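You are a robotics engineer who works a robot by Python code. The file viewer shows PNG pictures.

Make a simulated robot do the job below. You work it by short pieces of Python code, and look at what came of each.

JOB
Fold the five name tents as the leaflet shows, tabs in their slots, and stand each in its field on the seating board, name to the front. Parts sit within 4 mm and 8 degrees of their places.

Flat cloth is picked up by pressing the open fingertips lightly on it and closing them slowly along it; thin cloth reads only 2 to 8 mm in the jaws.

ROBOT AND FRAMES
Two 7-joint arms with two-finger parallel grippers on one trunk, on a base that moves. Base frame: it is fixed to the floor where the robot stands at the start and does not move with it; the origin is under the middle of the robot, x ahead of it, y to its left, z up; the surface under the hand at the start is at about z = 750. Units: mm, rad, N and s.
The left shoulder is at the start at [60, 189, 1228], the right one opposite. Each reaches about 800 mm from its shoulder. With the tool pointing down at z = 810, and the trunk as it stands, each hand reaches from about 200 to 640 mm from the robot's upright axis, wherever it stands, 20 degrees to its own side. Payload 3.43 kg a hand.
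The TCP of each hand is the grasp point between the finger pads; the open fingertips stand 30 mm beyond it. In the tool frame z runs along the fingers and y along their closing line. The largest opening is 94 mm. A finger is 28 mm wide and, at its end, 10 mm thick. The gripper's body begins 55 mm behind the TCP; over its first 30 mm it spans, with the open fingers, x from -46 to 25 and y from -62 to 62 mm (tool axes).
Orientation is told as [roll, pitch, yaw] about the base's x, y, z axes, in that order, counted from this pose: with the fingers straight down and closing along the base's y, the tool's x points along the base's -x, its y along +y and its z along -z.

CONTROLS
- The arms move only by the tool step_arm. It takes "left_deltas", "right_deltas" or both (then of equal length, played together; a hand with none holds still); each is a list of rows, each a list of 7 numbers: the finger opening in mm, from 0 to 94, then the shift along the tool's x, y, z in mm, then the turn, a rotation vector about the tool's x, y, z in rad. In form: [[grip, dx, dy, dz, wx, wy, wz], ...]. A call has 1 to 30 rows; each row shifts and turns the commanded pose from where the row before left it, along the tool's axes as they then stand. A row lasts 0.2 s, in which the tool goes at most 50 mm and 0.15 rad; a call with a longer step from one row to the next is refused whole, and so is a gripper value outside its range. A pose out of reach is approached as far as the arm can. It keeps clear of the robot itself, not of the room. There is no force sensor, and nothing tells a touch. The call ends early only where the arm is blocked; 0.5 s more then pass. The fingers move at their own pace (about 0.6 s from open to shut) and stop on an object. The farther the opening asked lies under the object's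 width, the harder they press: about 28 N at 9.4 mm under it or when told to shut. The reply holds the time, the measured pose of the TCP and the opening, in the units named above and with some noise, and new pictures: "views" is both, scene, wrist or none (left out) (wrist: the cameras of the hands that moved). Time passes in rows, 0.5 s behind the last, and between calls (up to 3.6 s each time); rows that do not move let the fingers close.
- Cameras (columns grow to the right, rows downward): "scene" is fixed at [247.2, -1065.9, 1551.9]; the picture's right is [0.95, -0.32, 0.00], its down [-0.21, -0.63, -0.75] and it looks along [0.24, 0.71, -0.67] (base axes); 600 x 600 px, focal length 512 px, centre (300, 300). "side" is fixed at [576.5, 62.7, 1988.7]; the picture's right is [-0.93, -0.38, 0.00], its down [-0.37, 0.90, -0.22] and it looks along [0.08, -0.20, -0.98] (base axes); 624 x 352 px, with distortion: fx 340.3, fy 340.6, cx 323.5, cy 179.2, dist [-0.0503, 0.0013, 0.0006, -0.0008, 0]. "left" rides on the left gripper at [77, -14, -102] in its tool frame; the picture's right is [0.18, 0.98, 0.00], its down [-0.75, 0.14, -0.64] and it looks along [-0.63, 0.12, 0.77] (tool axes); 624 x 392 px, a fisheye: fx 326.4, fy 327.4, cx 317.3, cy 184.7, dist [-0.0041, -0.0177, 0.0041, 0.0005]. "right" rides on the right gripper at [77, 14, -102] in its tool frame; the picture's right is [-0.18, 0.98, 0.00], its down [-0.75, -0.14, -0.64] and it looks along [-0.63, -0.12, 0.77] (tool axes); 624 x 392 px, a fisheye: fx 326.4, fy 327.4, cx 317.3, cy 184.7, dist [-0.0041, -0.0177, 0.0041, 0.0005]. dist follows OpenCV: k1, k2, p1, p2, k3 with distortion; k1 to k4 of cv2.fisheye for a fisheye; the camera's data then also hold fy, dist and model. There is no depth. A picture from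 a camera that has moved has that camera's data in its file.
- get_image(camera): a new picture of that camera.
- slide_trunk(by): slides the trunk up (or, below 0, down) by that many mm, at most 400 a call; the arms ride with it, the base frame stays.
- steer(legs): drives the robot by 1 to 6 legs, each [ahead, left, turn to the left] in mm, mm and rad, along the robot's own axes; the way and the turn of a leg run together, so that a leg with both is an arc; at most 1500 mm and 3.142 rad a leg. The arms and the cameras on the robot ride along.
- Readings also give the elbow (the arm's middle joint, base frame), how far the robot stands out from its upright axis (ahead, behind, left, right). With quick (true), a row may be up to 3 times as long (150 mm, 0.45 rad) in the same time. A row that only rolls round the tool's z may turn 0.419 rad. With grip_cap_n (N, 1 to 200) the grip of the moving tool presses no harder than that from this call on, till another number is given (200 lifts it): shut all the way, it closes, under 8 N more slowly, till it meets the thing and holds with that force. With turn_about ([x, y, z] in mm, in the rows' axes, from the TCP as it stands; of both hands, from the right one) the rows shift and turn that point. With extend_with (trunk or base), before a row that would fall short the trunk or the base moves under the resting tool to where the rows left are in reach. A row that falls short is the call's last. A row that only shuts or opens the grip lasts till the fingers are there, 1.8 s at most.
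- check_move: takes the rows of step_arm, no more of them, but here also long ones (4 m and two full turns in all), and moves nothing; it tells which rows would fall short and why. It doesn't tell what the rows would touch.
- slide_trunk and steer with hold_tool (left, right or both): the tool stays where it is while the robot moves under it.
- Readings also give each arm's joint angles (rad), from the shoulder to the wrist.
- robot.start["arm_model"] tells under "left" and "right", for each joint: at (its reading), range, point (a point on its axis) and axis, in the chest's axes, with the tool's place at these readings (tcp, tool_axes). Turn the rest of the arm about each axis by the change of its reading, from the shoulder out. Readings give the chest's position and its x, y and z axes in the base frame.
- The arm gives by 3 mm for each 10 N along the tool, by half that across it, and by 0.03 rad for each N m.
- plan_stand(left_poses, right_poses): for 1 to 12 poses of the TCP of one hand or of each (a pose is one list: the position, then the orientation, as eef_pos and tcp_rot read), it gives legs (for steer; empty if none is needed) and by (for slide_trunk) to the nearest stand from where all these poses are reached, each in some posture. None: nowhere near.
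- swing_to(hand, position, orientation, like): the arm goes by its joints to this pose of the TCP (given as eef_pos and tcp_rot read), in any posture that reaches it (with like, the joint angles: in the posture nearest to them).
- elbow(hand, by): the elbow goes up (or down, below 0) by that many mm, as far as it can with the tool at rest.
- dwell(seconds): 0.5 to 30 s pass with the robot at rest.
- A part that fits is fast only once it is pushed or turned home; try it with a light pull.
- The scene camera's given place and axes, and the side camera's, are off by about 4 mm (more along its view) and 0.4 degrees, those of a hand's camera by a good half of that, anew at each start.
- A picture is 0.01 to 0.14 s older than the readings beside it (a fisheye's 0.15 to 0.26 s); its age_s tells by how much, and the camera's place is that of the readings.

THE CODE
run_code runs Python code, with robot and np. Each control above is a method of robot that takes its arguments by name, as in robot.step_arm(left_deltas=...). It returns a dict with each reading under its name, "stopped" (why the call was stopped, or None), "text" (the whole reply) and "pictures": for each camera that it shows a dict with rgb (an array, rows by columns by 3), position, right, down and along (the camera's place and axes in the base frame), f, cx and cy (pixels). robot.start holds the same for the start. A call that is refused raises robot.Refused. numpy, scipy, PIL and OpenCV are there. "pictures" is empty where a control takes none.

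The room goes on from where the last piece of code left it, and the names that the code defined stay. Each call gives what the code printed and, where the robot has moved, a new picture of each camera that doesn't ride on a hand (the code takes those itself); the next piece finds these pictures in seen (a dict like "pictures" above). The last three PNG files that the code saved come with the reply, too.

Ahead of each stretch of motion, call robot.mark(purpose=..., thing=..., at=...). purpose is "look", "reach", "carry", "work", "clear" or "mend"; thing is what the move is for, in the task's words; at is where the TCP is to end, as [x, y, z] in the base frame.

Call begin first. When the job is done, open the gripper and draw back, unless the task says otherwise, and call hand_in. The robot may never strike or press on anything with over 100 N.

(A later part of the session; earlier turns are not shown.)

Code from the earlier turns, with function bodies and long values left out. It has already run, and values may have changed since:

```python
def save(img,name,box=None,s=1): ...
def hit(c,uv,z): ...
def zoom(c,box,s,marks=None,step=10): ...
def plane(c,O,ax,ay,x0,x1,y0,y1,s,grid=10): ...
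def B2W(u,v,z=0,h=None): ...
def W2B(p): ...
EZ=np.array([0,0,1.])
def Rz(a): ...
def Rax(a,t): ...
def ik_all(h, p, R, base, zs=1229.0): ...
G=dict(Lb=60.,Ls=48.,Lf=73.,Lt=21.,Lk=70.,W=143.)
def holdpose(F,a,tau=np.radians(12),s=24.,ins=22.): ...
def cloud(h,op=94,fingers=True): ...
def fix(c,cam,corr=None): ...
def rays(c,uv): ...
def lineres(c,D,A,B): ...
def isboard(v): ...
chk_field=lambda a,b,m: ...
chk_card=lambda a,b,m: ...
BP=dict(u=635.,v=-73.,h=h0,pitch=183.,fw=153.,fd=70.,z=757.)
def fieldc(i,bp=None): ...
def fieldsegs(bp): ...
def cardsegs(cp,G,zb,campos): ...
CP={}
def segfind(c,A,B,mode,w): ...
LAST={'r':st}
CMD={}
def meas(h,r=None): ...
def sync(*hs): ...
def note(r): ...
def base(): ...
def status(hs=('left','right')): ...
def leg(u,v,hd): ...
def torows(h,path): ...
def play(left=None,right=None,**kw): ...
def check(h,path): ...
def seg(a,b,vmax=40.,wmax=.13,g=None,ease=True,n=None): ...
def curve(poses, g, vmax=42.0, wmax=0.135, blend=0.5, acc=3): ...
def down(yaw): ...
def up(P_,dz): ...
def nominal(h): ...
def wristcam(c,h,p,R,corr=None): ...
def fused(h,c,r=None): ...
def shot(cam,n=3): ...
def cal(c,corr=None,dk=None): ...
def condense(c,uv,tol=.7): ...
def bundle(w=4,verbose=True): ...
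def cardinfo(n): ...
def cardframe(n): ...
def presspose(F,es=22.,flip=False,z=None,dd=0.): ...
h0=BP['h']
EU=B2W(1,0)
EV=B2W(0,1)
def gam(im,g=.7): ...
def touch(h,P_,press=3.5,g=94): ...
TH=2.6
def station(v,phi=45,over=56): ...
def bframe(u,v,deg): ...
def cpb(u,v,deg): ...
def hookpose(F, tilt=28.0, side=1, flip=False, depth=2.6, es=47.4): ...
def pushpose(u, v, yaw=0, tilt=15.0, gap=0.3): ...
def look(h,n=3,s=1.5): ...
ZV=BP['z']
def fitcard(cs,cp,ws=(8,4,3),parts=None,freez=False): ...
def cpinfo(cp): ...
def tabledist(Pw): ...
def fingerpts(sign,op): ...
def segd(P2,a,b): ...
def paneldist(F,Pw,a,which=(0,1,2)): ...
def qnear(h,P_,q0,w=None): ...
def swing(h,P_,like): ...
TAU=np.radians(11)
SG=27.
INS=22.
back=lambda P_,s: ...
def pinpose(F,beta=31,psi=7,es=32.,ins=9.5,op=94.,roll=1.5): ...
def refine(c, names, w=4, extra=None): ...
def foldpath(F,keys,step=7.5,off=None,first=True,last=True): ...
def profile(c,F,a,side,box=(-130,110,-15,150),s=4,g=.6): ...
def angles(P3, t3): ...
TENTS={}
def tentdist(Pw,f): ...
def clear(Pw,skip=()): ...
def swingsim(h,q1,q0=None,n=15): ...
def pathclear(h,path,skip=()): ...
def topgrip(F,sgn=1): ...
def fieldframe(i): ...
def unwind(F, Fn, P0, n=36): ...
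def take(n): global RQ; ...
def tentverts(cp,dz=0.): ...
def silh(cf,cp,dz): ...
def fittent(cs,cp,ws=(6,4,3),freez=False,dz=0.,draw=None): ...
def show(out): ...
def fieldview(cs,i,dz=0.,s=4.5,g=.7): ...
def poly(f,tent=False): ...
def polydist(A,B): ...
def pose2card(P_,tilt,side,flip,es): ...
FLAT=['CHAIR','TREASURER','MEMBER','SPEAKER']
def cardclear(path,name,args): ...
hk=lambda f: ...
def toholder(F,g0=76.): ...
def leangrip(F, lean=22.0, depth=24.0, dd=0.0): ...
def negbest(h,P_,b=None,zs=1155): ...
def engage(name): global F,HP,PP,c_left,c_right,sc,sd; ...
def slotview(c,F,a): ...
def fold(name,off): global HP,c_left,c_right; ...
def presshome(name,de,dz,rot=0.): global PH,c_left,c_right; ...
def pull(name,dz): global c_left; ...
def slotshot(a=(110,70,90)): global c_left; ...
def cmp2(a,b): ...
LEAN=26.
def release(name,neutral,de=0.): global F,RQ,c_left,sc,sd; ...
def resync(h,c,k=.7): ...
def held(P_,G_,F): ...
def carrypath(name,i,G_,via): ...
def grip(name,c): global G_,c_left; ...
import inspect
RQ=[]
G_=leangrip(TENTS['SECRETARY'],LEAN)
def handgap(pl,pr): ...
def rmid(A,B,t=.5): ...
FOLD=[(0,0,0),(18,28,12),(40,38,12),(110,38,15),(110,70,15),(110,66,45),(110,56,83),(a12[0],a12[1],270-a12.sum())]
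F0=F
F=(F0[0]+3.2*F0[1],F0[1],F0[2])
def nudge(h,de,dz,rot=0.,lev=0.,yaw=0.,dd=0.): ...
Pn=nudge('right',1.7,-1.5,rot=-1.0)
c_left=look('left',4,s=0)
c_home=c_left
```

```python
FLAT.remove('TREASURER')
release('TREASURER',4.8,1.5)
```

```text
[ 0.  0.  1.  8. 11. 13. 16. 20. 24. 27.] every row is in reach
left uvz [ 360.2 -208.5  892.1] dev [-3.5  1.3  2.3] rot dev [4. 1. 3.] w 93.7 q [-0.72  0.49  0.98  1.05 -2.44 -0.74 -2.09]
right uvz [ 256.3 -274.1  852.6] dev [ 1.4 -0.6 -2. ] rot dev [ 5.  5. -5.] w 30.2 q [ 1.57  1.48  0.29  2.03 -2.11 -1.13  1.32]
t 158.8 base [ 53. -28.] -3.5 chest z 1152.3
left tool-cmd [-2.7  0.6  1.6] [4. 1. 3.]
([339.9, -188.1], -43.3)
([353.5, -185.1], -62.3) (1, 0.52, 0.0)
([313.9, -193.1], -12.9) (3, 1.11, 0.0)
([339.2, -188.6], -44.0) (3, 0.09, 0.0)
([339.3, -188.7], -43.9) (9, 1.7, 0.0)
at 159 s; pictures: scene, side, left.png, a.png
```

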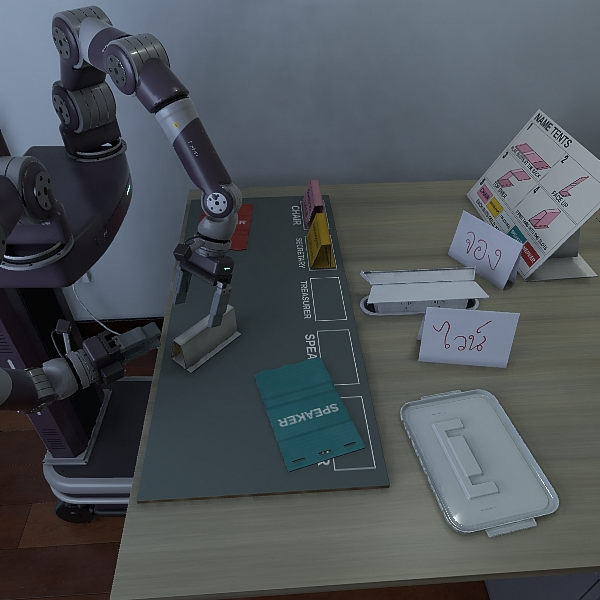

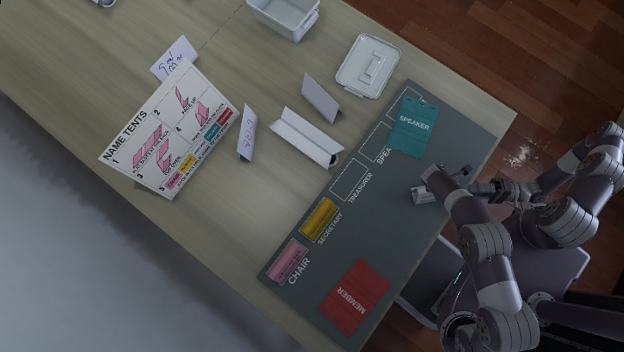

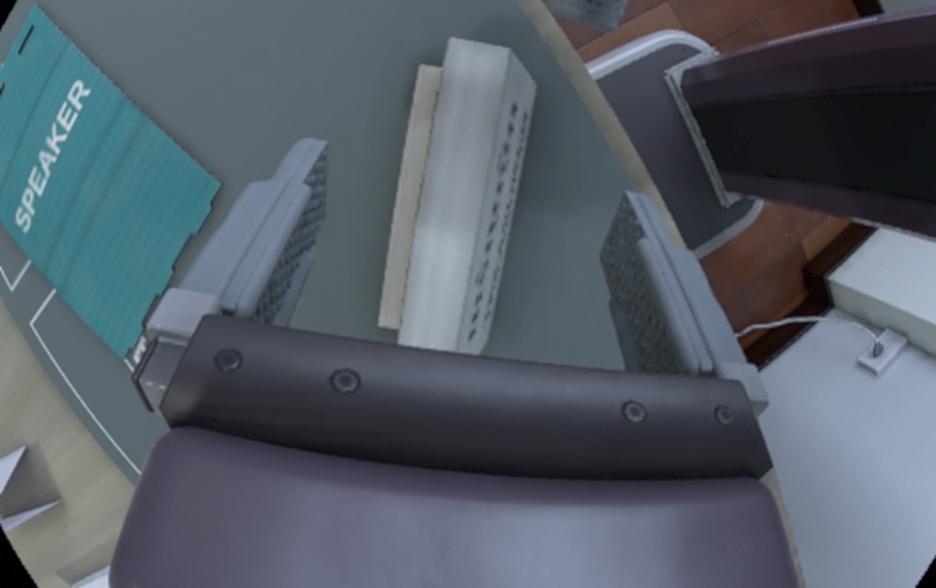

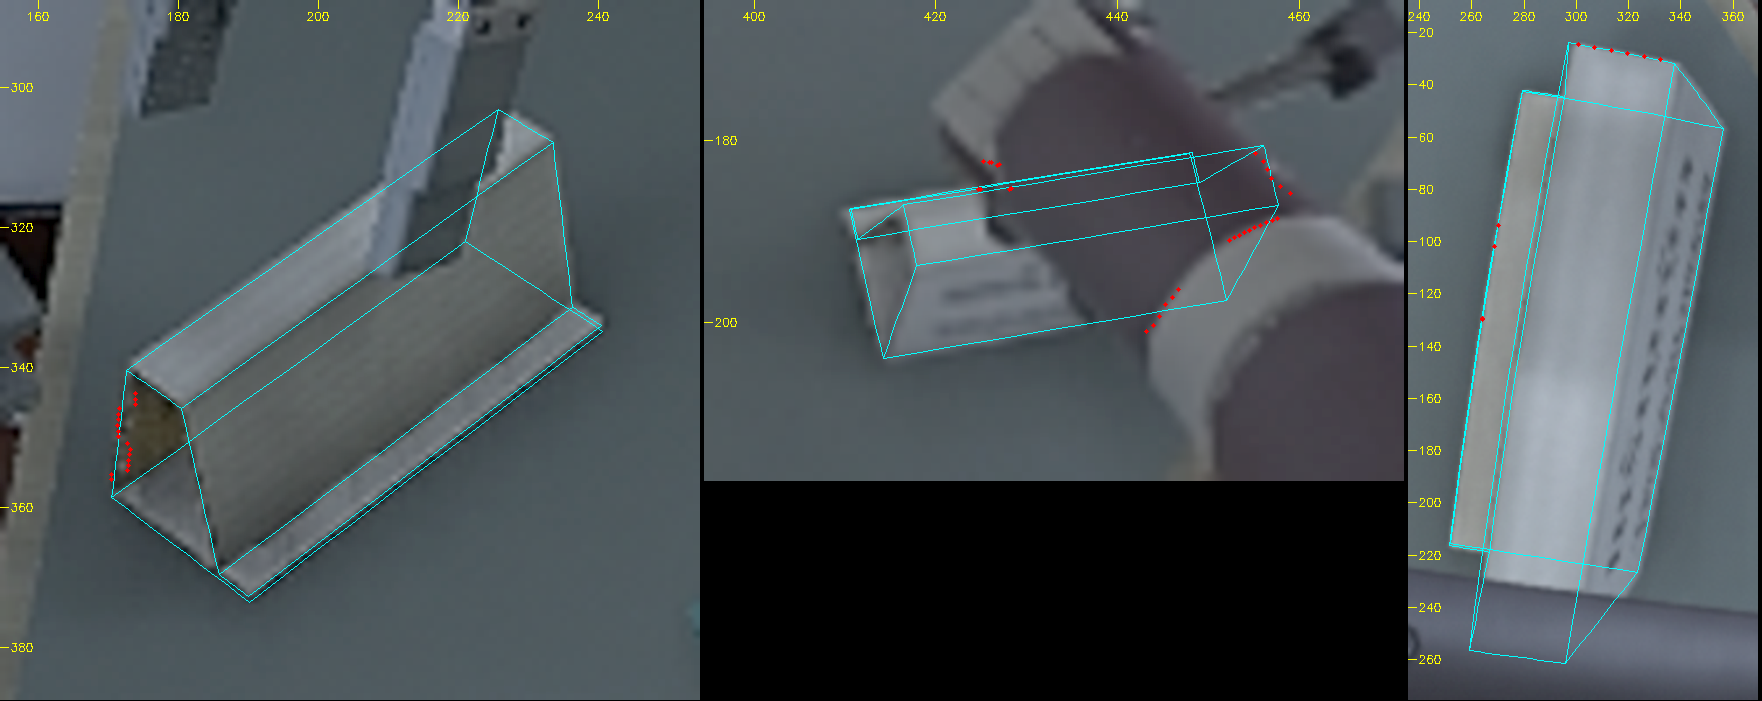

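```python
robot.mark(purpose='reach',thing='ridge of the TREASURER tent',at=leangrip(TENTS['TREASURER'],LEAN)[0].tolist())
grip('TREASURER',c_left)
pl,TF=carrypath('TREASURER',2,G_,[bframe(520,-85,-5)])
print(check('left',pl),len(RQ),[np.round(W2B(p)).tolist() for p,R,g in pl])
```

```text
left uvz [ 364.3 -211.   841.2] dev [ 1.3 -0.2 -0.6] rot dev [ 2. -1.  4.] w 33.8 q [-0.72  0.65  0.98  0.95 -2.4  -0.7  -2.16]
t 161.8 base [ 53. -28.] -3.5 chest z 1152.9
left tool-cmd [ 1.8 -0.1 -0.3] [ 3. -0.  4.]
11 tent to tents [41, 226] hand 54.0
every row is in reach 2 [[363.0, -210.0, 855.0], [374.0, -203.0, 875.0], [407.0, -182.0, 877.0], [440.0, -160.0, 877.0], [473.0, -139.0, 877.0], [506.0, -117.0, 877.0], [540.0, -96.0, 877.0], [576.0, -82.0, 875.0], [615.0, -74.0, 873.0], [635.0, -70.0, 860.0], [637.0, -70.0, 847.0]]
at 162 s; pictures: scene, side, left.png
```

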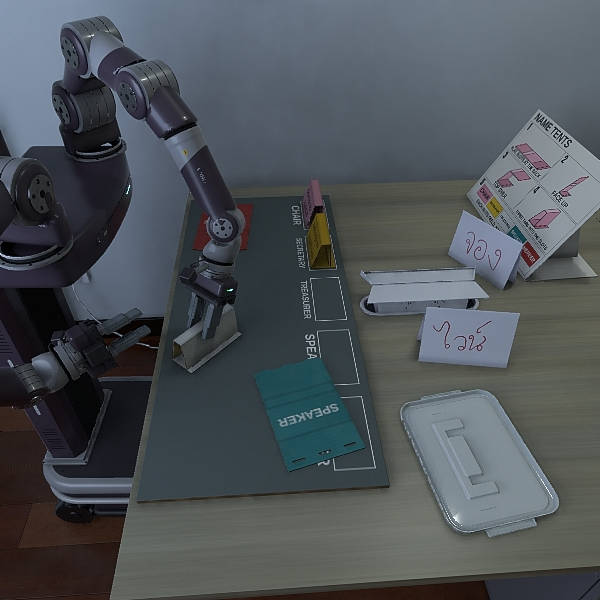

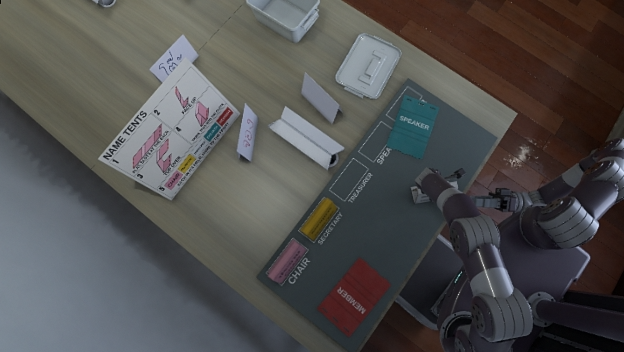

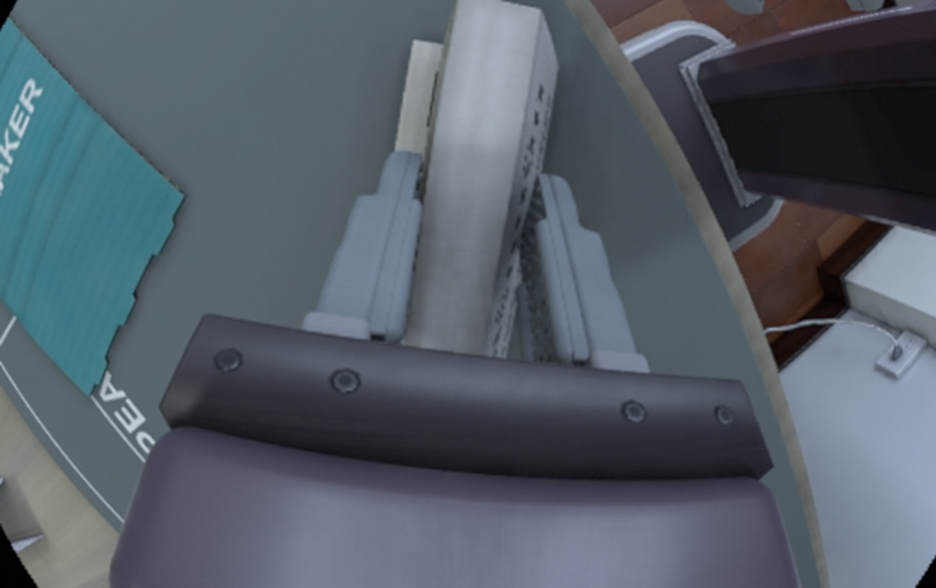

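```python
robot.mark(purpose='carry',thing='TREASURER tent into its field',at=TF[0].tolist())
play(pl); status(['left'])
c_left=look('left',4); sd=shot('side'); sc=shot('scene')
save(np.vstack([fieldview([c_left],2),fieldview([c_left],2,dz=5+2.6)]),'a.png')
```

```text
left uvz [637.2 -71.7 846.7] dev [-0.3 -2.2 -0.1] rot dev [-3.  0.  2.] w 33.0 q [-0.2   1.13  0.51  0.61 -2.54 -0.86 -1.7 ]
t 164.6 base [ 53. -28.] -3.5 chest z 1152.2
left tool-cmd [ 0.3 -2.8 -0.3] [-4. -0.  1.]
at 165 s; pictures: scene, side, left.png, a.png
```

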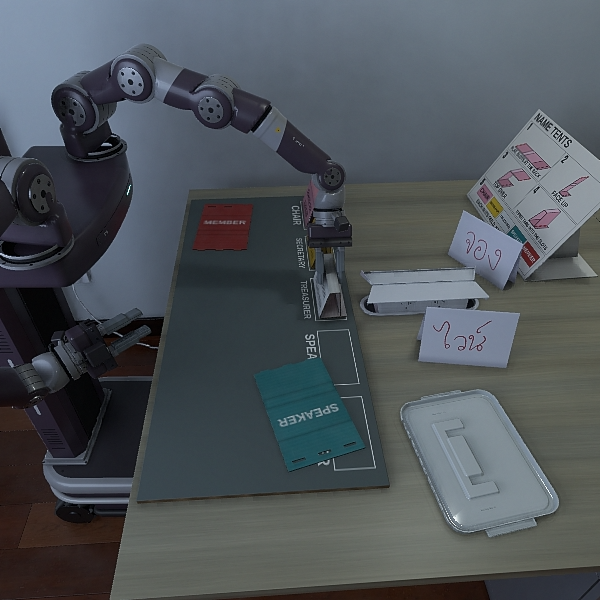

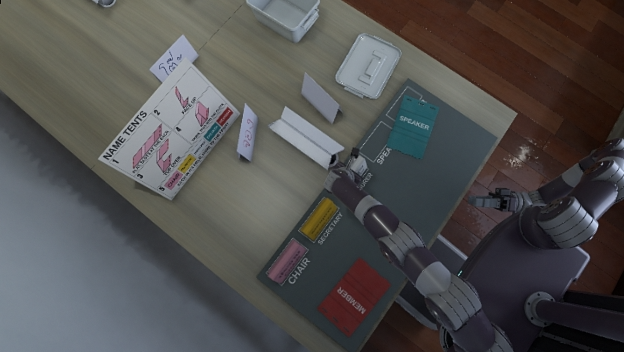

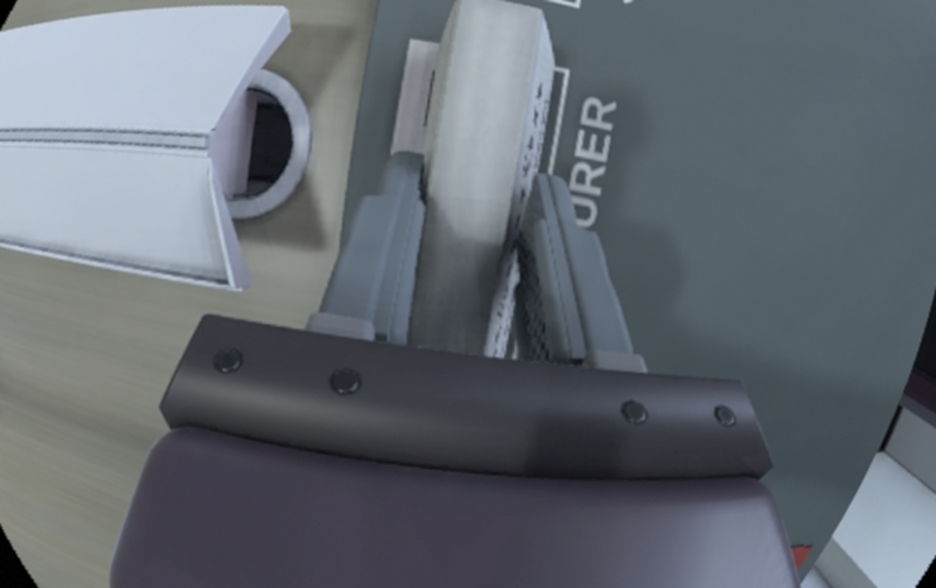

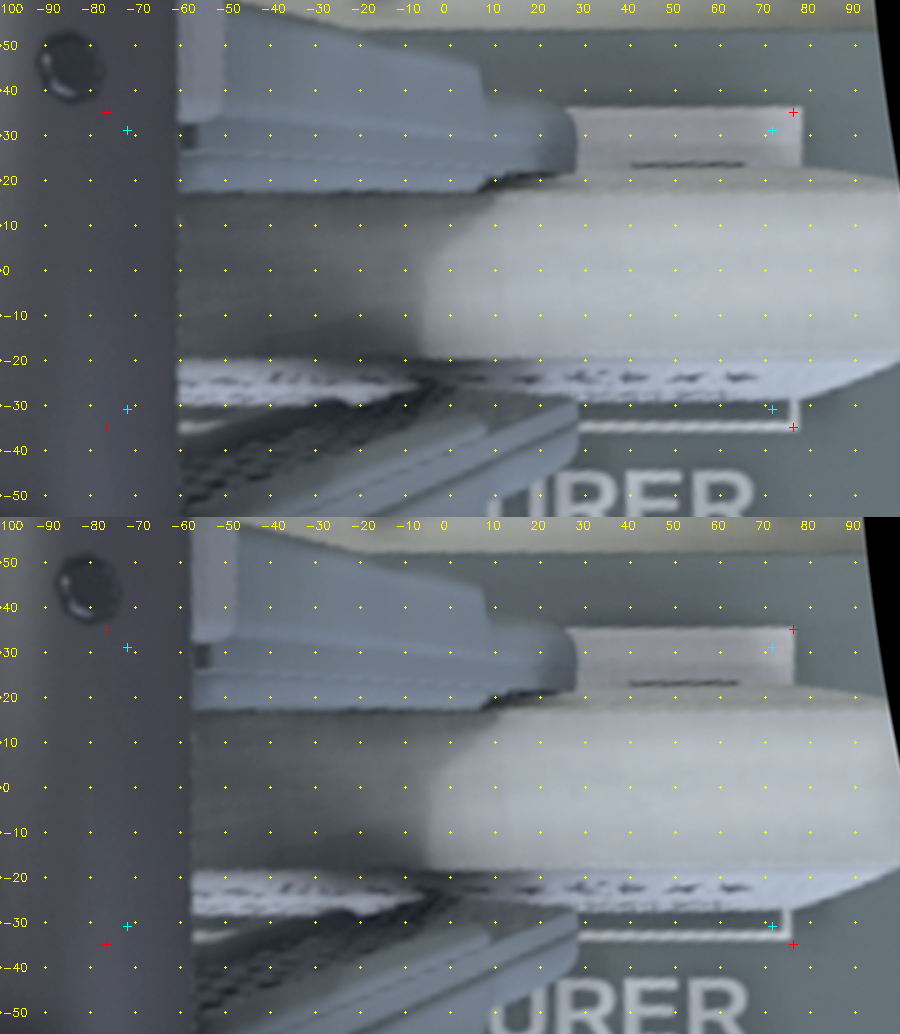

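```python
P0=CMD['left']; Rr=Rz(np.radians(-.5)); PD=(P0[0]-3.2*EU+3.3*EV-6.0*EZ,Rr@P0[1])
play(left=[up(PD,4.5)+(0.,),up(PD,2)+(0.,),PD+(0.,)]); status(['left'])
c_left=look('left',4,s=0); sd=shot('side'); sc=shot('scene')
save(np.vstack([fieldview([c_left],2,dz=1.3),fieldview([sc],2)]),'a.png')
```

```text
left uvz [635.8 -67.1 841.5] dev [ 1.5 -0.9  0.7] rot dev [-1.  2. -0.] w 33.0 q [-0.19  1.14  0.51  0.61 -2.54 -0.86 -1.73]
t 165.5 base [ 53. -28.] -3.5 chest z 1152.2
left tool-cmd [ 2.  -0.9  0.1] [-1.  2.  1.]
at 166 s; pictures: scene, side, a.png
```

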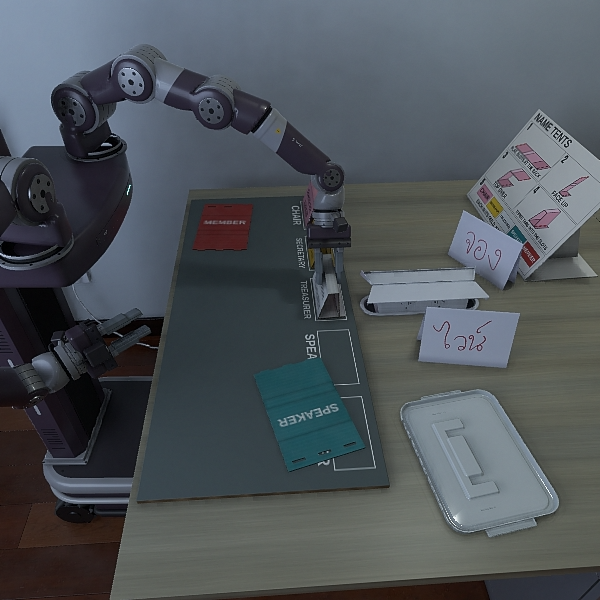

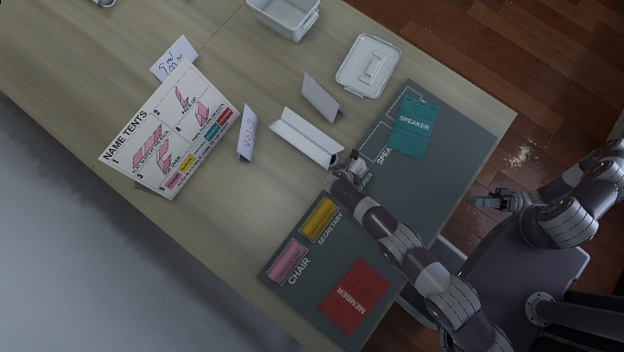

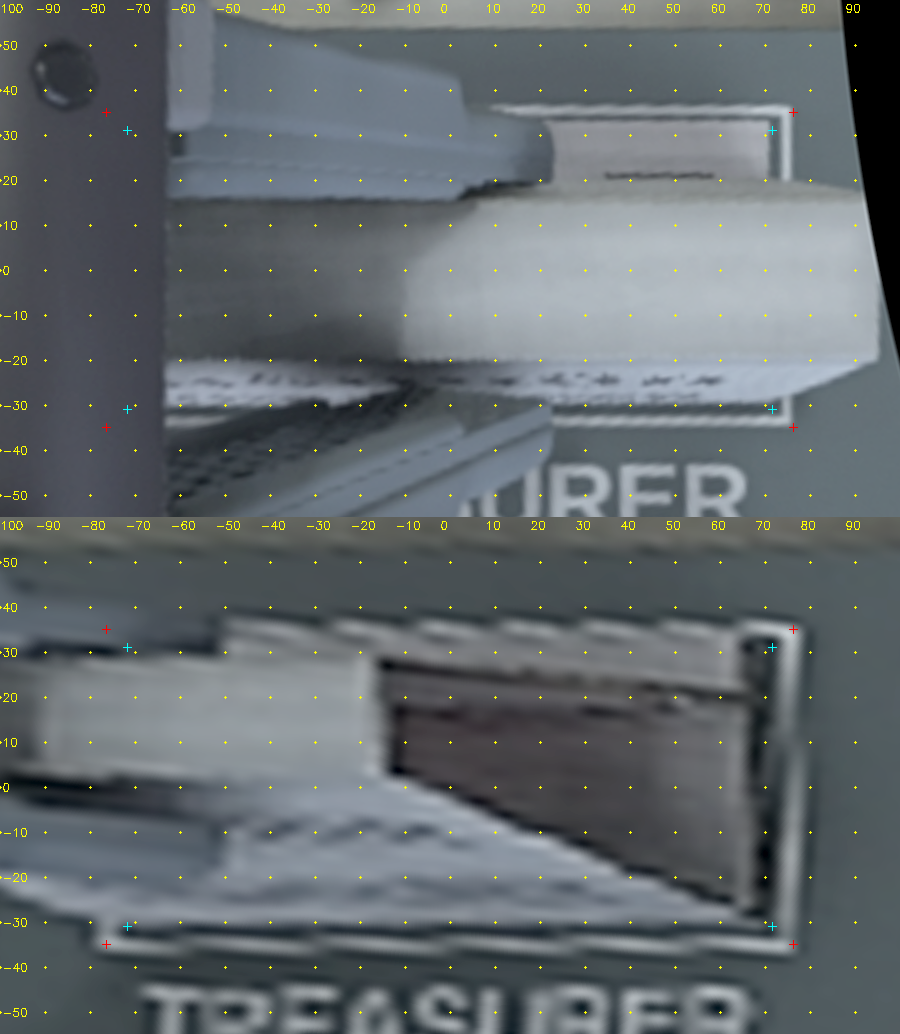

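```python
TENTS['TREASURER']=fieldframe(2); CP['TREASURER']=np.r_[TENTS['TREASURER'][0][:2],BP['h']]
def mir(f): return (f[0],f[1],-f[2])
def pinpose(F,beta=31,psi=7,es=32.,ins=9.5,op=94.,roll=1.5):
    C1,e,d=F; sg=np.sign(np.cross(e,d)[2]); beta,psi=np.radians([beta,psi]); t=-d*np.cos(psi)+e*np.sin(psi)
    z=t*np.cos(beta)-EZ*np.sin(beta); x=EZ*np.cos(beta)+t*np.sin(beta); R=np.array([x,np.cross(z,x),z]).T
    R2=Rax(t,np.radians(roll))@R
    if sg*R2[2,1]>0: R2=Rax(t,-np.radians(roll))@R
    cp=C1+es*e+(G['W']/2-ins)*d+EZ*TH/2
    return cp-R2@np.array([-14,sg*(op/2+5),30]),R2
def nb(h,P_,b,zs=1153,s7=None):
    o=ik_all(h,*P_,b,zs); o=o[(o[:,5]<0)&(o[:,4]<0)]
    if s7 is not None: o=o[np.abs(o[:,6]-s7)<2]
    return round(float(o[:,7].max()),2) if len(o) else None
FM=cardframe('MEMBER'); FK=cardframe('SPEAKER')
for (bu,bv,hd) in [(53,-28,-3.5),(50,-130,0),(50,-160,0),(50,-190,0),(50,-220,0),(50,-160,-3.5),(50,-190,-3.5)]:
    w=B2W(bu,bv); b=(w[0],w[1],h0+np.radians(hd)); sv=bv-140+np.sin(np.radians(hd))*290; mv=bv+140+np.sin(np.radians(hd))*290
    S=bframe(338,sv,-43); Mf=mir(bframe(338,mv,43)); P1=pinpose(S); P2=pinpose(Mf)
    T2=dict(TENTS); T2['SPEAKER']=fieldframe(3)
    print((bu,bv,hd),'f3',nb('left',leangrip(fieldframe(3),LEAN),b),'hookS',nb('right',hk(FK),b),nb('right',hk(S),b),'pin',nb('left',P1,b),round(min(tentdist(cloud('left')@P1[1].T+P1[0],f) for f in TENTS.values())),
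      'fold',[nb('right',holdpose(S,a,TAU,SG,INS),b) for a in FOLD[::2]+FOLD[-1:]])
    print('      hookM',nb('left',hk(FM),b),nb('left',hk(Mf),b),'pin',nb('right',P2,b),round(min(tentdist(cloud('right')@P2[1].T+P2[0],f) for f in T2.values())),
      'fold',[nb('left',holdpose(Mf,a,TAU,SG,INS),b) for a in FOLD[::2]+FOLD[-1:]],'lean',nb('right',leangrip(Mf,LEAN),b),'f4',nb('right',leangrip(mir(fieldframe(4)),LEAN),b))
```

```text
(53, -28, -3.5) f3 None hookS None 0.16 pin 0.48 26 fold [0.3, 0.52, 0.63, 0.69, 0.33]
      hookM 0.19 0.27 pin 0.48 26 fold [None, 0.34, 0.68, 0.77, 0.44] lean 0.58 f4 None
(50, -130, 0) f3 0.24 hookS None 0.2 pin 0.47 26 fold [0.2, 0.46, 0.64, 0.75, 0.4]
      hookM 0.05 0.2 pin 0.47 26 fold [0.2, 0.46, 0.64, 0.75, 0.4] lean 0.6 f4 0.17
(50, -160, 0) f3 0.28 hookS None 0.2 pin 0.47 26 fold [0.2, 0.46, 0.64, 0.75, 0.4]
      hookM 0.03 0.2 pin 0.47 26 fold [0.2, 0.46, 0.64, 0.75, 0.4] lean 0.6 f4 0.19
(50, -190, 0) f3 0.31 hookS None 0.2 pin 0.47 34 fold [0.2, 0.46, 0.64, 0.75, 0.4]
      hookM None 0.2 pin 0.47 26 fold [0.2, 0.46, 0.64, 0.75, 0.4] lean 0.6 f4 0.22
(50, -220, 0) f3 0.33 hookS 0.26 0.2 pin 0.47 44 fold [0.2, 0.46, 0.64, 0.75, 0.4]
      hookM None 0.2 pin 0.47 26 fold [0.2, 0.46, 0.64, 0.75, 0.4] lean 0.6 f4 0.25
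(50, -160, -3.5) f3 0.33 hookS None 0.15 pin 0.48 32 fold [0.33, 0.54, 0.62, 0.68, 0.34]
      hookM 0.02 0.25 pin 0.49 27 fold [0.01, 0.37, 0.67, 0.78, 0.43] lean 0.58 f4 0.18
(50, -190, -3.5) f3 0.34 hookS None 0.15 pin 0.48 39 fold [0.33, 0.54, 0.62, 0.68, 0.34]
      hookM None 0.25 pin 0.49 26 fold [0.01, 0.37, 0.67, 0.78, 0.43] lean 0.58 f4 0.21
at 166 s; pictures: none, as the robot has not moved
```

```python
def nbq(h,P_,b,zs=1153):
    o=ik_all(h,*P_,b,zs); o=o[(o[:,5]<0)&(o[:,4]<0)]
    return np.round(o[o[:,7].argmax()],2).tolist() if len(o) else None
for (bu,bv,hd) in [(50,-100,0),(50,-130,0),(50,-160,0),(50,-130,5),(50,-160,5),(50,-130,-4)]:
    w=B2W(bu,bv); b=(w[0],w[1],h0+np.radians(hd))
    print((bu,bv,hd),'S',[nb('right',hookpose(FK,t,1,True,3,47.8),b) for t in (22,26,30,35,40)],'M',[nb('left',hookpose(FM,t,1,True,3,47.8),b) for t in (26,30,35,40,45)],'f3',nb('left',leangrip(fieldframe(3),LEAN),b))
w=B2W(50,-130); b=(w[0],w[1],h0)
print(nbq('left',hk(FM),b),nbq('right',hookpose(FK,26,1,True,3,47.8),b),nbq('right',leangrip(mir(fieldframe(4)),LEAN),b))
```

```text
(50, -100, 0) S [0.01, None, None, None, None] M [0.07, 0.07, 0.08, 0.08, 0.1] f3 None
(50, -130, 0) S [0.04, 0.07, None, None, None] M [0.02, 0.03, 0.04, 0.05, 0.07] f3 0.24
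(50, -160, 0) S [0.07, 0.1, 0.13, None, None] M [None, None, 0.01, 0.03, None] f3 0.28
(50, -130, 5) S [0.04, 0.07, 0.09, None, None] M [0.03, 0.04, 0.05, 0.07, 0.09] f3 None
(50, -160, 5) S [0.07, 0.1, 0.13, 0.16, None] M [None, 0.01, 0.02, 0.06, None] f3 0.21
(50, -130, -4) S [0.03, None, None, None, None] M [0.01, 0.02, 0.02, 0.04, 0.05] f3 0.29
[0.99, 1.59, -0.13, 0.98, -2.81, -1.34, 0.33, 0.05] [0.46, 1.65, -0.04, 0.55, -2.8, -1.31, 0.7, 0.07] [0.38, 1.52, -0.03, 0.64, -2.69, -1.23, -2.15, 0.17]
at 166 s; pictures: none, as the robot has not moved
```

```python
for (bu,bv,hd) in [(50,-200,0),(50,-220,0),(50,-240,0),(52,-220,-2),(52,-240,-3.5)]:
    w=B2W(bu,bv); b=(w[0],w[1],h0+np.radians(hd)); sv=bv-140+np.sin(np.radians(hd))*290; S=bframe(338,sv,-43); P1=pinpose(S)
    print((bu,bv,hd),round(sv),'S',[nb('right',hookpose(FK,t,1,True,3,47.8),b) for t in (30,35,40)],[nb('right',hookpose(S,t,1,True,3,47.8),b) for t in (30,35,40)],'f3',nb('left',leangrip(fieldframe(3),LEAN),b),'hold',nb('right',holdpose(S,(0,0,0),TAU,SG,INS),b),round(min(tentdist(cloud('left')@P1[1].T+P1[0],f) for f in TENTS.values())))
for (bu,bv,hd) in [(52,-60,3.5),(52,-80,3.5),(52,-100,3.5),(52,-120,3.5),(52,-80,7),(52,-100,7)]:
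    w=B2W(bu,bv); b=(w[0],w[1],h0+np.radians(hd)); mv=bv+140+np.sin(np.radians(hd))*290; Mf=mir(bframe(338,mv,43))
    print((bu,bv,hd),round(mv),'M',[nb('left',hookpose(FM,t,1,True,3,47.8),b) for t in (40,45,50)],nb('left',hk(Mf),b),'hold',nb('left',holdpose(Mf,(0,0,0),TAU,SG,INS),b),'f4',[nb('right',leangrip(mir(fieldframe(4)),l),b) for l in (26,32,38)])
```

```text
(50, -200, 0) -340 S [0.17, 0.2, None] [0.28, 0.23, 0.2] f3 0.32 hold 0.2 36
(50, -220, 0) -360 S [0.2, 0.22, 0.26] [0.28, 0.23, 0.2] f3 0.33 hold 0.2 44
(50, -240, 0) -380 S [0.22, 0.25, 0.28] [0.28, 0.23, 0.2] f3 0.34 hold 0.2 56
(52, -220, -2) -370 S [0.19, 0.23, 0.26] [0.26, 0.22, 0.17] f3 0.36 hold 0.25 50
(52, -240, -3.5) -398 S [0.21, 0.25, 0.28] [0.22, 0.18, 0.16] f3 0.38 hold 0.31 66
(52, -60, 3.5) 98 M [0.15, 0.16, 0.17] 0.16 hold 0.31 f4 [None, None, None]
(52, -80, 3.5) 78 M [0.12, 0.13, 0.14] 0.16 hold 0.31 f4 [0.13, None, None]
(52, -100, 3.5) 58 M [0.1, 0.11, 0.13] 0.16 hold 0.31 f4 [0.15, None, None]
(52, -120, 3.5) 38 M [0.07, 0.09, 0.12] 0.16 hold 0.31 f4 [0.17, 0.23, None]
(52, -80, 7) 95 M [0.13, 0.14, 0.16] 0.11 hold 0.4 f4 [0.13, None, None]
(52, -100, 7) 75 M [0.11, 0.12, 0.14] 0.11 hold 0.4 f4 [0.15, 0.22, None]
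at 166 s; pictures: none, as the robot has not moved
```

```python
cs=cal(sc)
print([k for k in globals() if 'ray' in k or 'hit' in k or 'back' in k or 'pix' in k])
def onz(c,u,v,z):
    r=c['along']+(u-c['cx'])/c['f']*np.array(c['right'])+(v-c['cy'])/c['f']*np.array(c['down']); p=np.array(c['position']); return np.round(W2B(p+r*(z-p[2])/r[2]))
print('table right edge',onz(cs,490,579,750),onz(cs,598,568,750),'base plate',onz(cs,48,462,250),onz(cs,130,462,250),onz(cs,75,515,50))
save(gam(zoom(sc,(0,330,200,600),3.5),.5),'a.png'); save(gam(zoom(sd,(400,0,624,352),3.5),.6),'b.png')
S=bframe(338,-178,-43); PP=pinpose(S); LW=(B2W(500,-20,918),rmid(PD[1],PP[1],.7))
pl=curve([PD,up(PD,62),LW],(46,94),vmax=30,blend=.3); print(len(pl),check('left',pl),pathclear('left',pl))
print([round(clear(cloud('left')@LW[1].T+LW[0]-s*EV)) for s in range(0,220,20)],leg(52,-215,-2))
```

```text
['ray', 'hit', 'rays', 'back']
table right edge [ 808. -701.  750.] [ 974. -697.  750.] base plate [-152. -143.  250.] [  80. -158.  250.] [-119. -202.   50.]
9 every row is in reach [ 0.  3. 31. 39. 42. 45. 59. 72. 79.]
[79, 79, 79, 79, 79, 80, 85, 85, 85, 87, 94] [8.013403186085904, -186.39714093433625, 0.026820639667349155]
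at 166 s; pictures: scene, side, a.png, b.png
```

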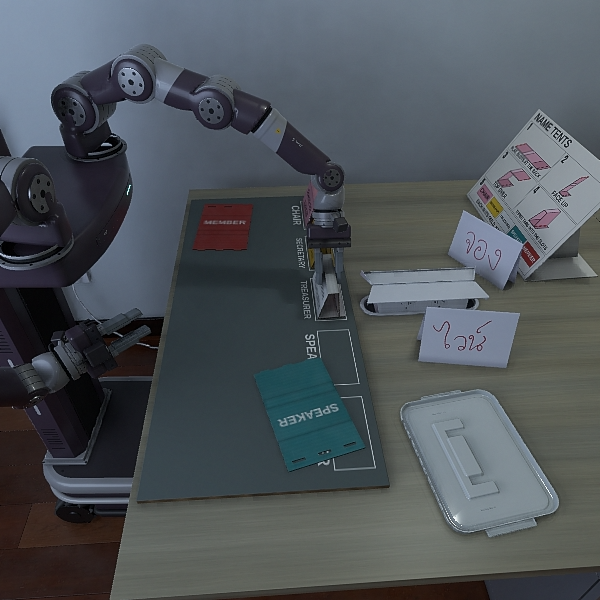

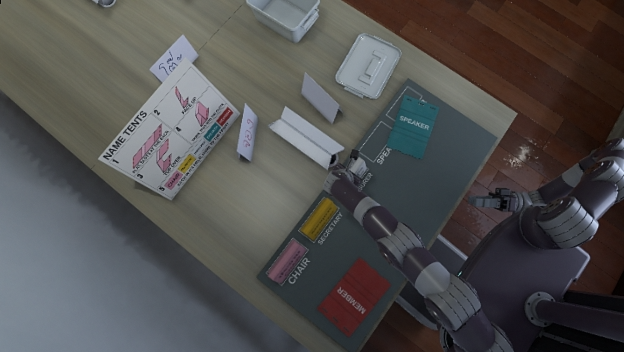

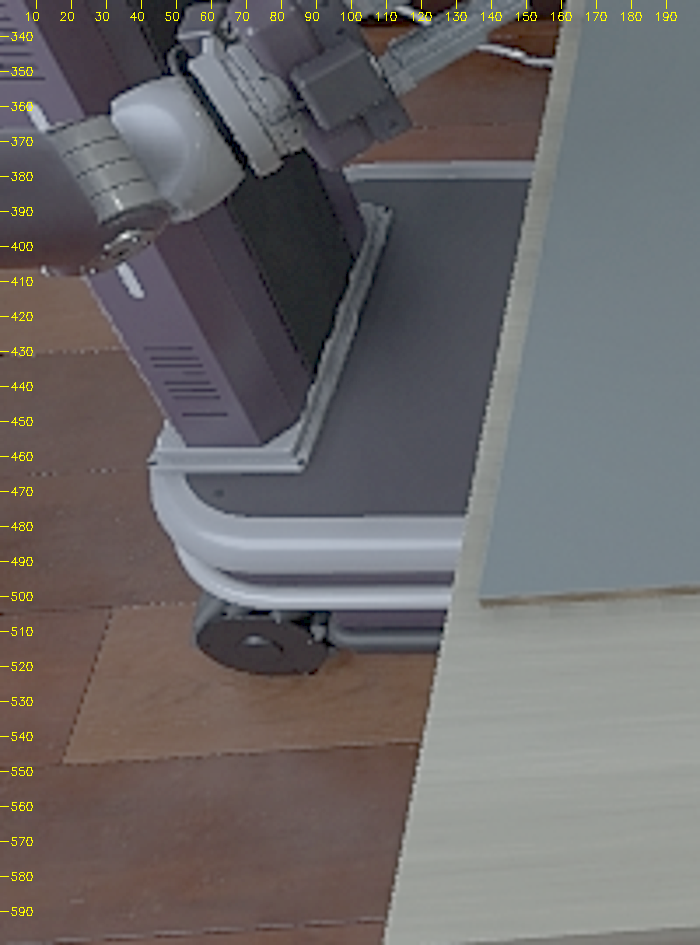

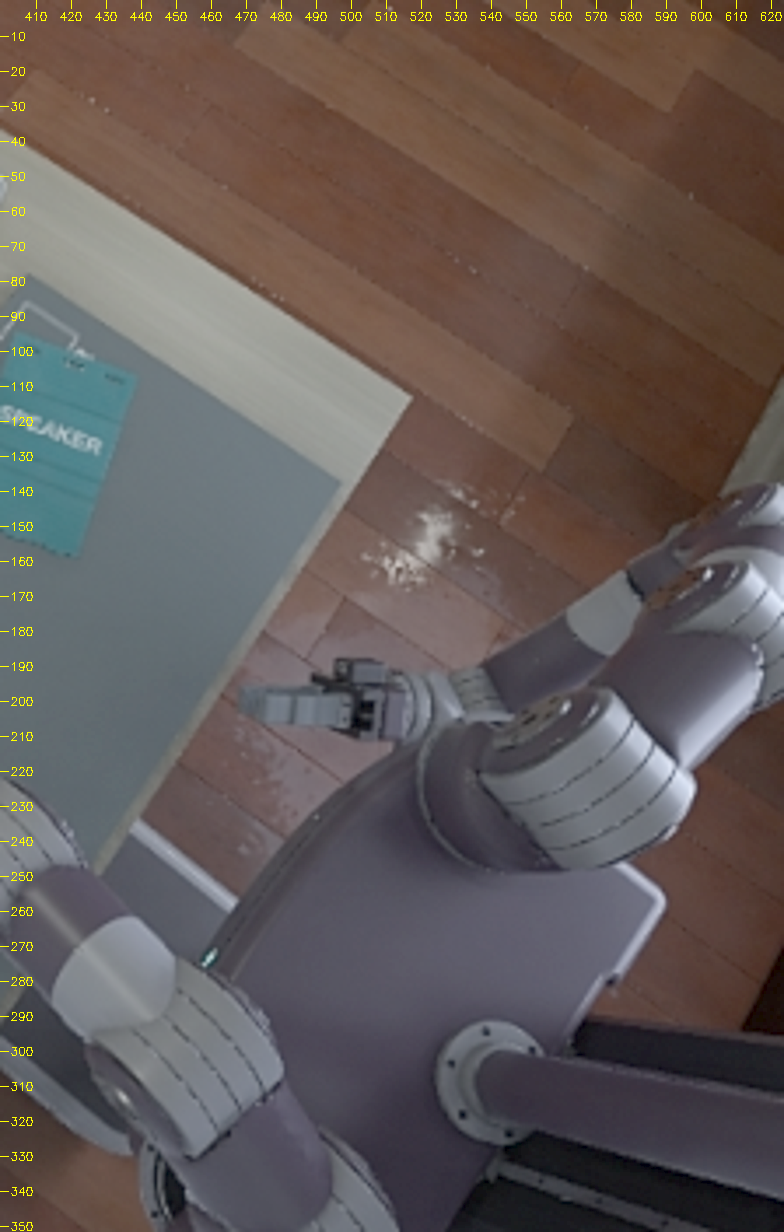

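```python
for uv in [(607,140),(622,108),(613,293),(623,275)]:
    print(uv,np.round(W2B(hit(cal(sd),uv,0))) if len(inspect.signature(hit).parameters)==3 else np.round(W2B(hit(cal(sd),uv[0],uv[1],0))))
print(np.round(W2B(np.array(LAST['r']['right_elbow']))),LAST['r']['stands out'])
```

```text
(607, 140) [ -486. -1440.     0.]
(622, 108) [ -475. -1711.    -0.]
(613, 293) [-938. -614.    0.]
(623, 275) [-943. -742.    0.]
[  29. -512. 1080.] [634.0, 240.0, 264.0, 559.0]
at 166 s; pictures: none, as the robot has not moved
```

```python
robot.mark(purpose='clear',thing='TREASURER tent',at=LW[0].tolist())
play(left=[PD+(46.,)],grip_cap_n=200); play(pl); status()
def drive(u,v,hd):
    b0=np.array(base()); r=note(robot.steer(legs=[leg(u,v,hd)])); b1=np.array(base()); print(r.get('stopped'))
    Rr=Rz(b1[2]-b0[2])
    for h in ('left','right'):
        p,R=CMD[h]; CMD[h]=(np.r_[b1[:2],0]+Rr@(p-np.r_[b0[:2],0]),Rr@R)
    status()
HA2=(35,1,True,47.8); hk2=lambda f:hookpose(f,35,1,True,3.0,47.8)
robot.mark(purpose='reach',thing='slots of the SPEAKER card',at=hk2(FK)[0].tolist())
drive(52,-215,-2)
sc=shot('scene'); sd=shot('side'); c_left=look('left')
save(fieldview([sd,sc],2),'a.png')
```

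```text
left uvz [499.3 -20.7 919.4] dev [-0.7 -0.7  1.4] rot dev [-1. -6.  4.] w 93.9 q [-0.02  0.63  0.92  0.94 -2.29 -1.22 -2.47]
right uvz [ 229.  -250.4  866.3] dev [ 0.5 -1.7 -0.8] rot dev [4. 6. 2.] w 30.2 q [ 1.74  1.51  0.34  1.99 -2.34 -1.12  0.72]
t 168.3 base [ 53. -28.] -3.5 chest z 1148.9
None
left uvz [ 497.8 -194.2  918.7] dev [ 4.8 -1.8  0.7] rot dev [ 0. -2.  3.] w 93.9 q [-0.02  0.63  0.92  0.94 -2.29 -1.22 -2.47]
right uvz [ 234.4 -430.   865.4] dev [ 7.2 -2.5 -1.7] rot dev [8. 7. 1.] w 30.2 q [ 1.74  1.51  0.34  1.98 -2.34 -1.12  0.72]
t 170.2 base [  46. -212.] -2.2 chest z 1149.6
left tool-cmd [ 5.8 -1.7  0.7] [ 1. -3.  4.]
at 170 s; pictures: scene, side, left.png, a.png
```

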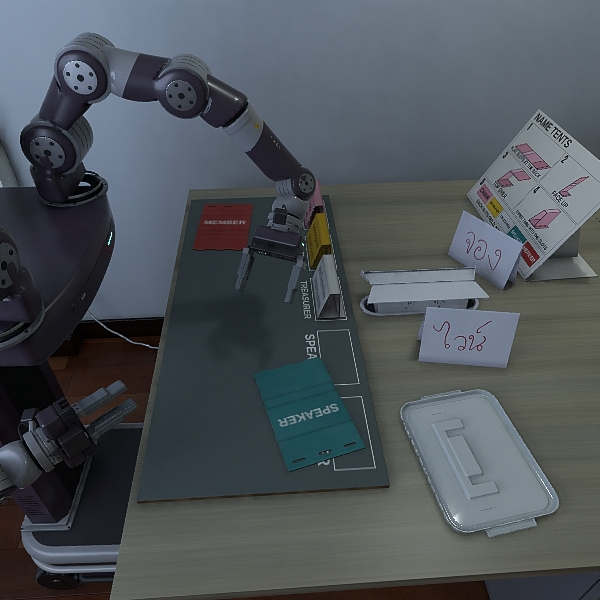

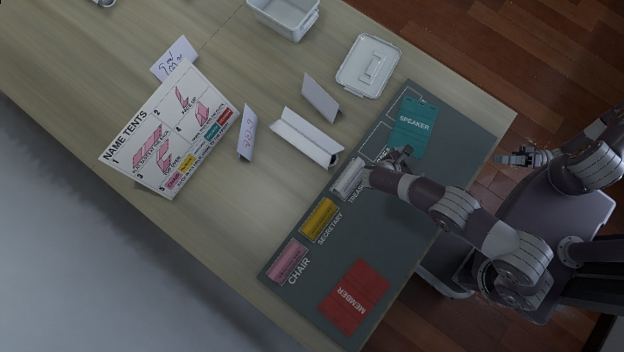

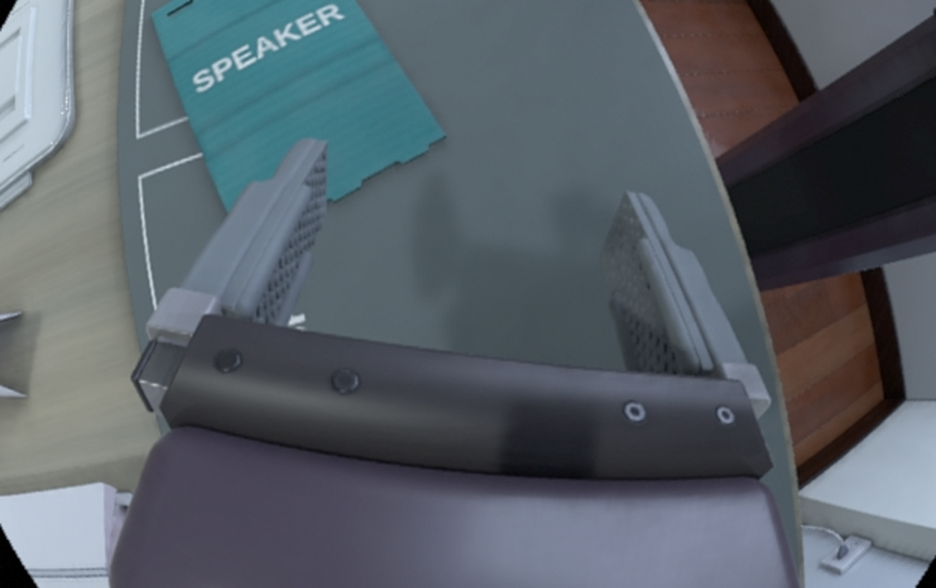

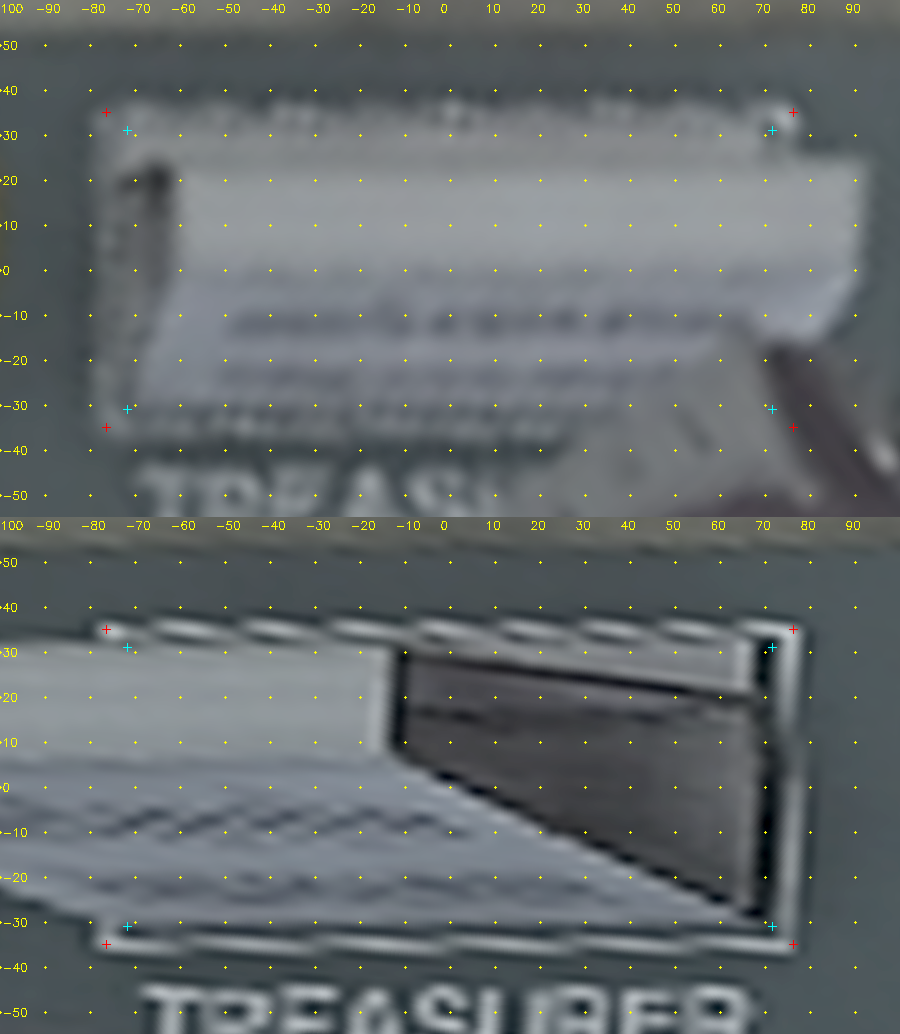

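```python
print(np.round(W2B(np.array(LAST['r']['chest position'])),1))
CMD['left']=(CMD['left'][0]+6*EU-1*EV,CMD['left'][1]); CMD['right']=(CMD['right'][0]+6.3*EU-1*EV,CMD['right'][1])
c_left=look('left',s=0); refine(c_left,['SPEAKER']); print(np.round(W2B(cal(c_left)['tp'][0]-CMD['left'][0]),1))
print(cardinfo('SPEAKER'))
for c in (c_left,sc,sd): show(fitcard([cal(c)],CP['SPEAKER'],ws=(5,3)))
FK=cardframe('SPEAKER'); HK=hk2(FK); HH=up(HK,28)
M=(B2W(390,-430,880),rmid(CMD['right'][1],HK[1],.6))
pr=curve([CMD['right'],M,up(HK,70),HH],(30,76),blend=.45)
print(len(pr),check('right',pr),pathclear('right',pr),handgap([CMD['left']+(94.,)],pr)); print([np.round(W2B(p)).tolist() for p,R,g in pr])
```

```text
[  51.4 -215.1 1149.6]
left tool-cmd [-0.2 -0.7  0.7] [ 1. -3.  4.]
refine 10 [-0.4  1.6 -0. ] [0.1 0.1 0.4] 0.5
[-0.6  0.9  0.7]
(array([ 573.6, -435.9]), np.float64(-74.8))
([573.7, -436.0], -74.8) (6, 0.42, 0.0)
([573.3, -435.2], -74.8) (11, 0.52, 0.0)
([573.5, -436.7], -74.8) (9, 0.45, 0.0)
19 every row is in reach [66. 59. 50. 47. 52. 58. 51. 44. 48. 55. 63. 69. 76. 76. 74. 72. 66. 41. 28.] [270. 264. 255. 246. 237. 228. 221. 215. 209. 203. 193. 187. 185. 188. 195. 207. 223. 237. 240.]
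[[239.0, -429.0, 868.0], [249.0, -429.0, 868.0], [265.0, -429.0, 870.0], [281.0, -429.0, 871.0], [297.0, -429.0, 872.0], [313.0, -429.0, 874.0], [329.0, -429.0, 875.0], [345.0, -430.0, 876.0], [361.0, -430.0, 878.0], [378.0, -430.0, 879.0], [398.0, -433.0, 879.0], [427.0, -441.0, 877.0], [457.0, -450.0, 874.0], [488.0, -458.0, 871.0], [518.0, -467.0, 868.0], [548.0, -476.0, 866.0], [578.0, -485.0, 859.0], [587.0, -487.0, 834.0], [588.0, -488.0, 820.0]]
at 170 s; pictures: scene, side
```

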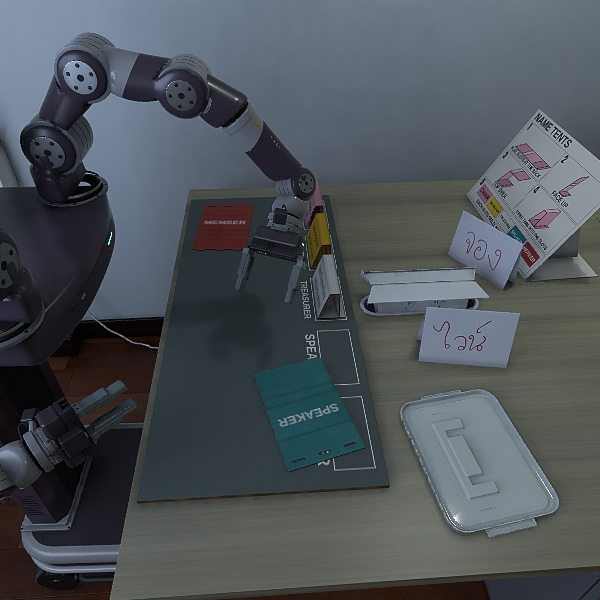

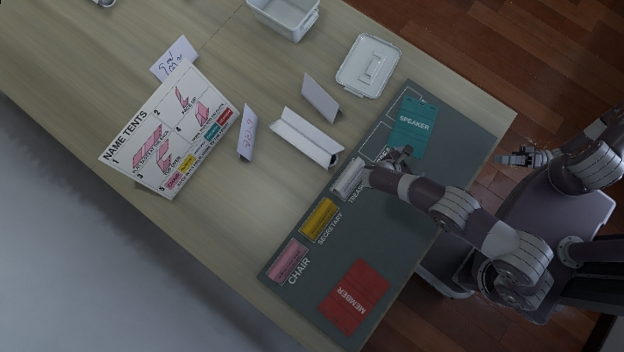

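```python
robot.mark(purpose='reach',thing='slots of the SPEAKER card',at=HK[0].tolist())
play(right=pr); status(['right'])
c_right=look('right'); show(fitcard([cal(c_right)],CP['SPEAKER'],ws=(5,3),freez=True))
refine(c_right,['SPEAKER']); print('tool by picture - cmd',np.round(W2B(cal(c_right)['tp'][0]-CMD['right'][0]),1))
C1,e,d=FK; save(gam(plane(cal(c_right),C1+EZ*(ZV+TH-C1[2]),d,-e,-90,90,-75,20,7,10)),'a.png')
```

```text
right uvz [ 587.7 -488.7  815.7] dev [ 0.  -1.2 -4.5] rot dev [-0.  6.  3.] w 75.9 q [ 0.33  1.6  -0.17  0.84 -2.64 -1.3   0.7 ]
t 175.4 base [  46. -211.] -2.2 chest z 1148.5
right tool-cmd [-0.5 -1.6 -4.3] [0. 7. 2.]
([571.7, -433.8], -74.9) (10, 0.84, 1.06)
refine 18 [ 1.2 -0.4 -1.4] [ 1.4 -2.9  0.3] 1.46
tool by picture - cmd [ 0.7 -2.  -5.7]
at 175 s; pictures: scene, side, right.png, a.png
```

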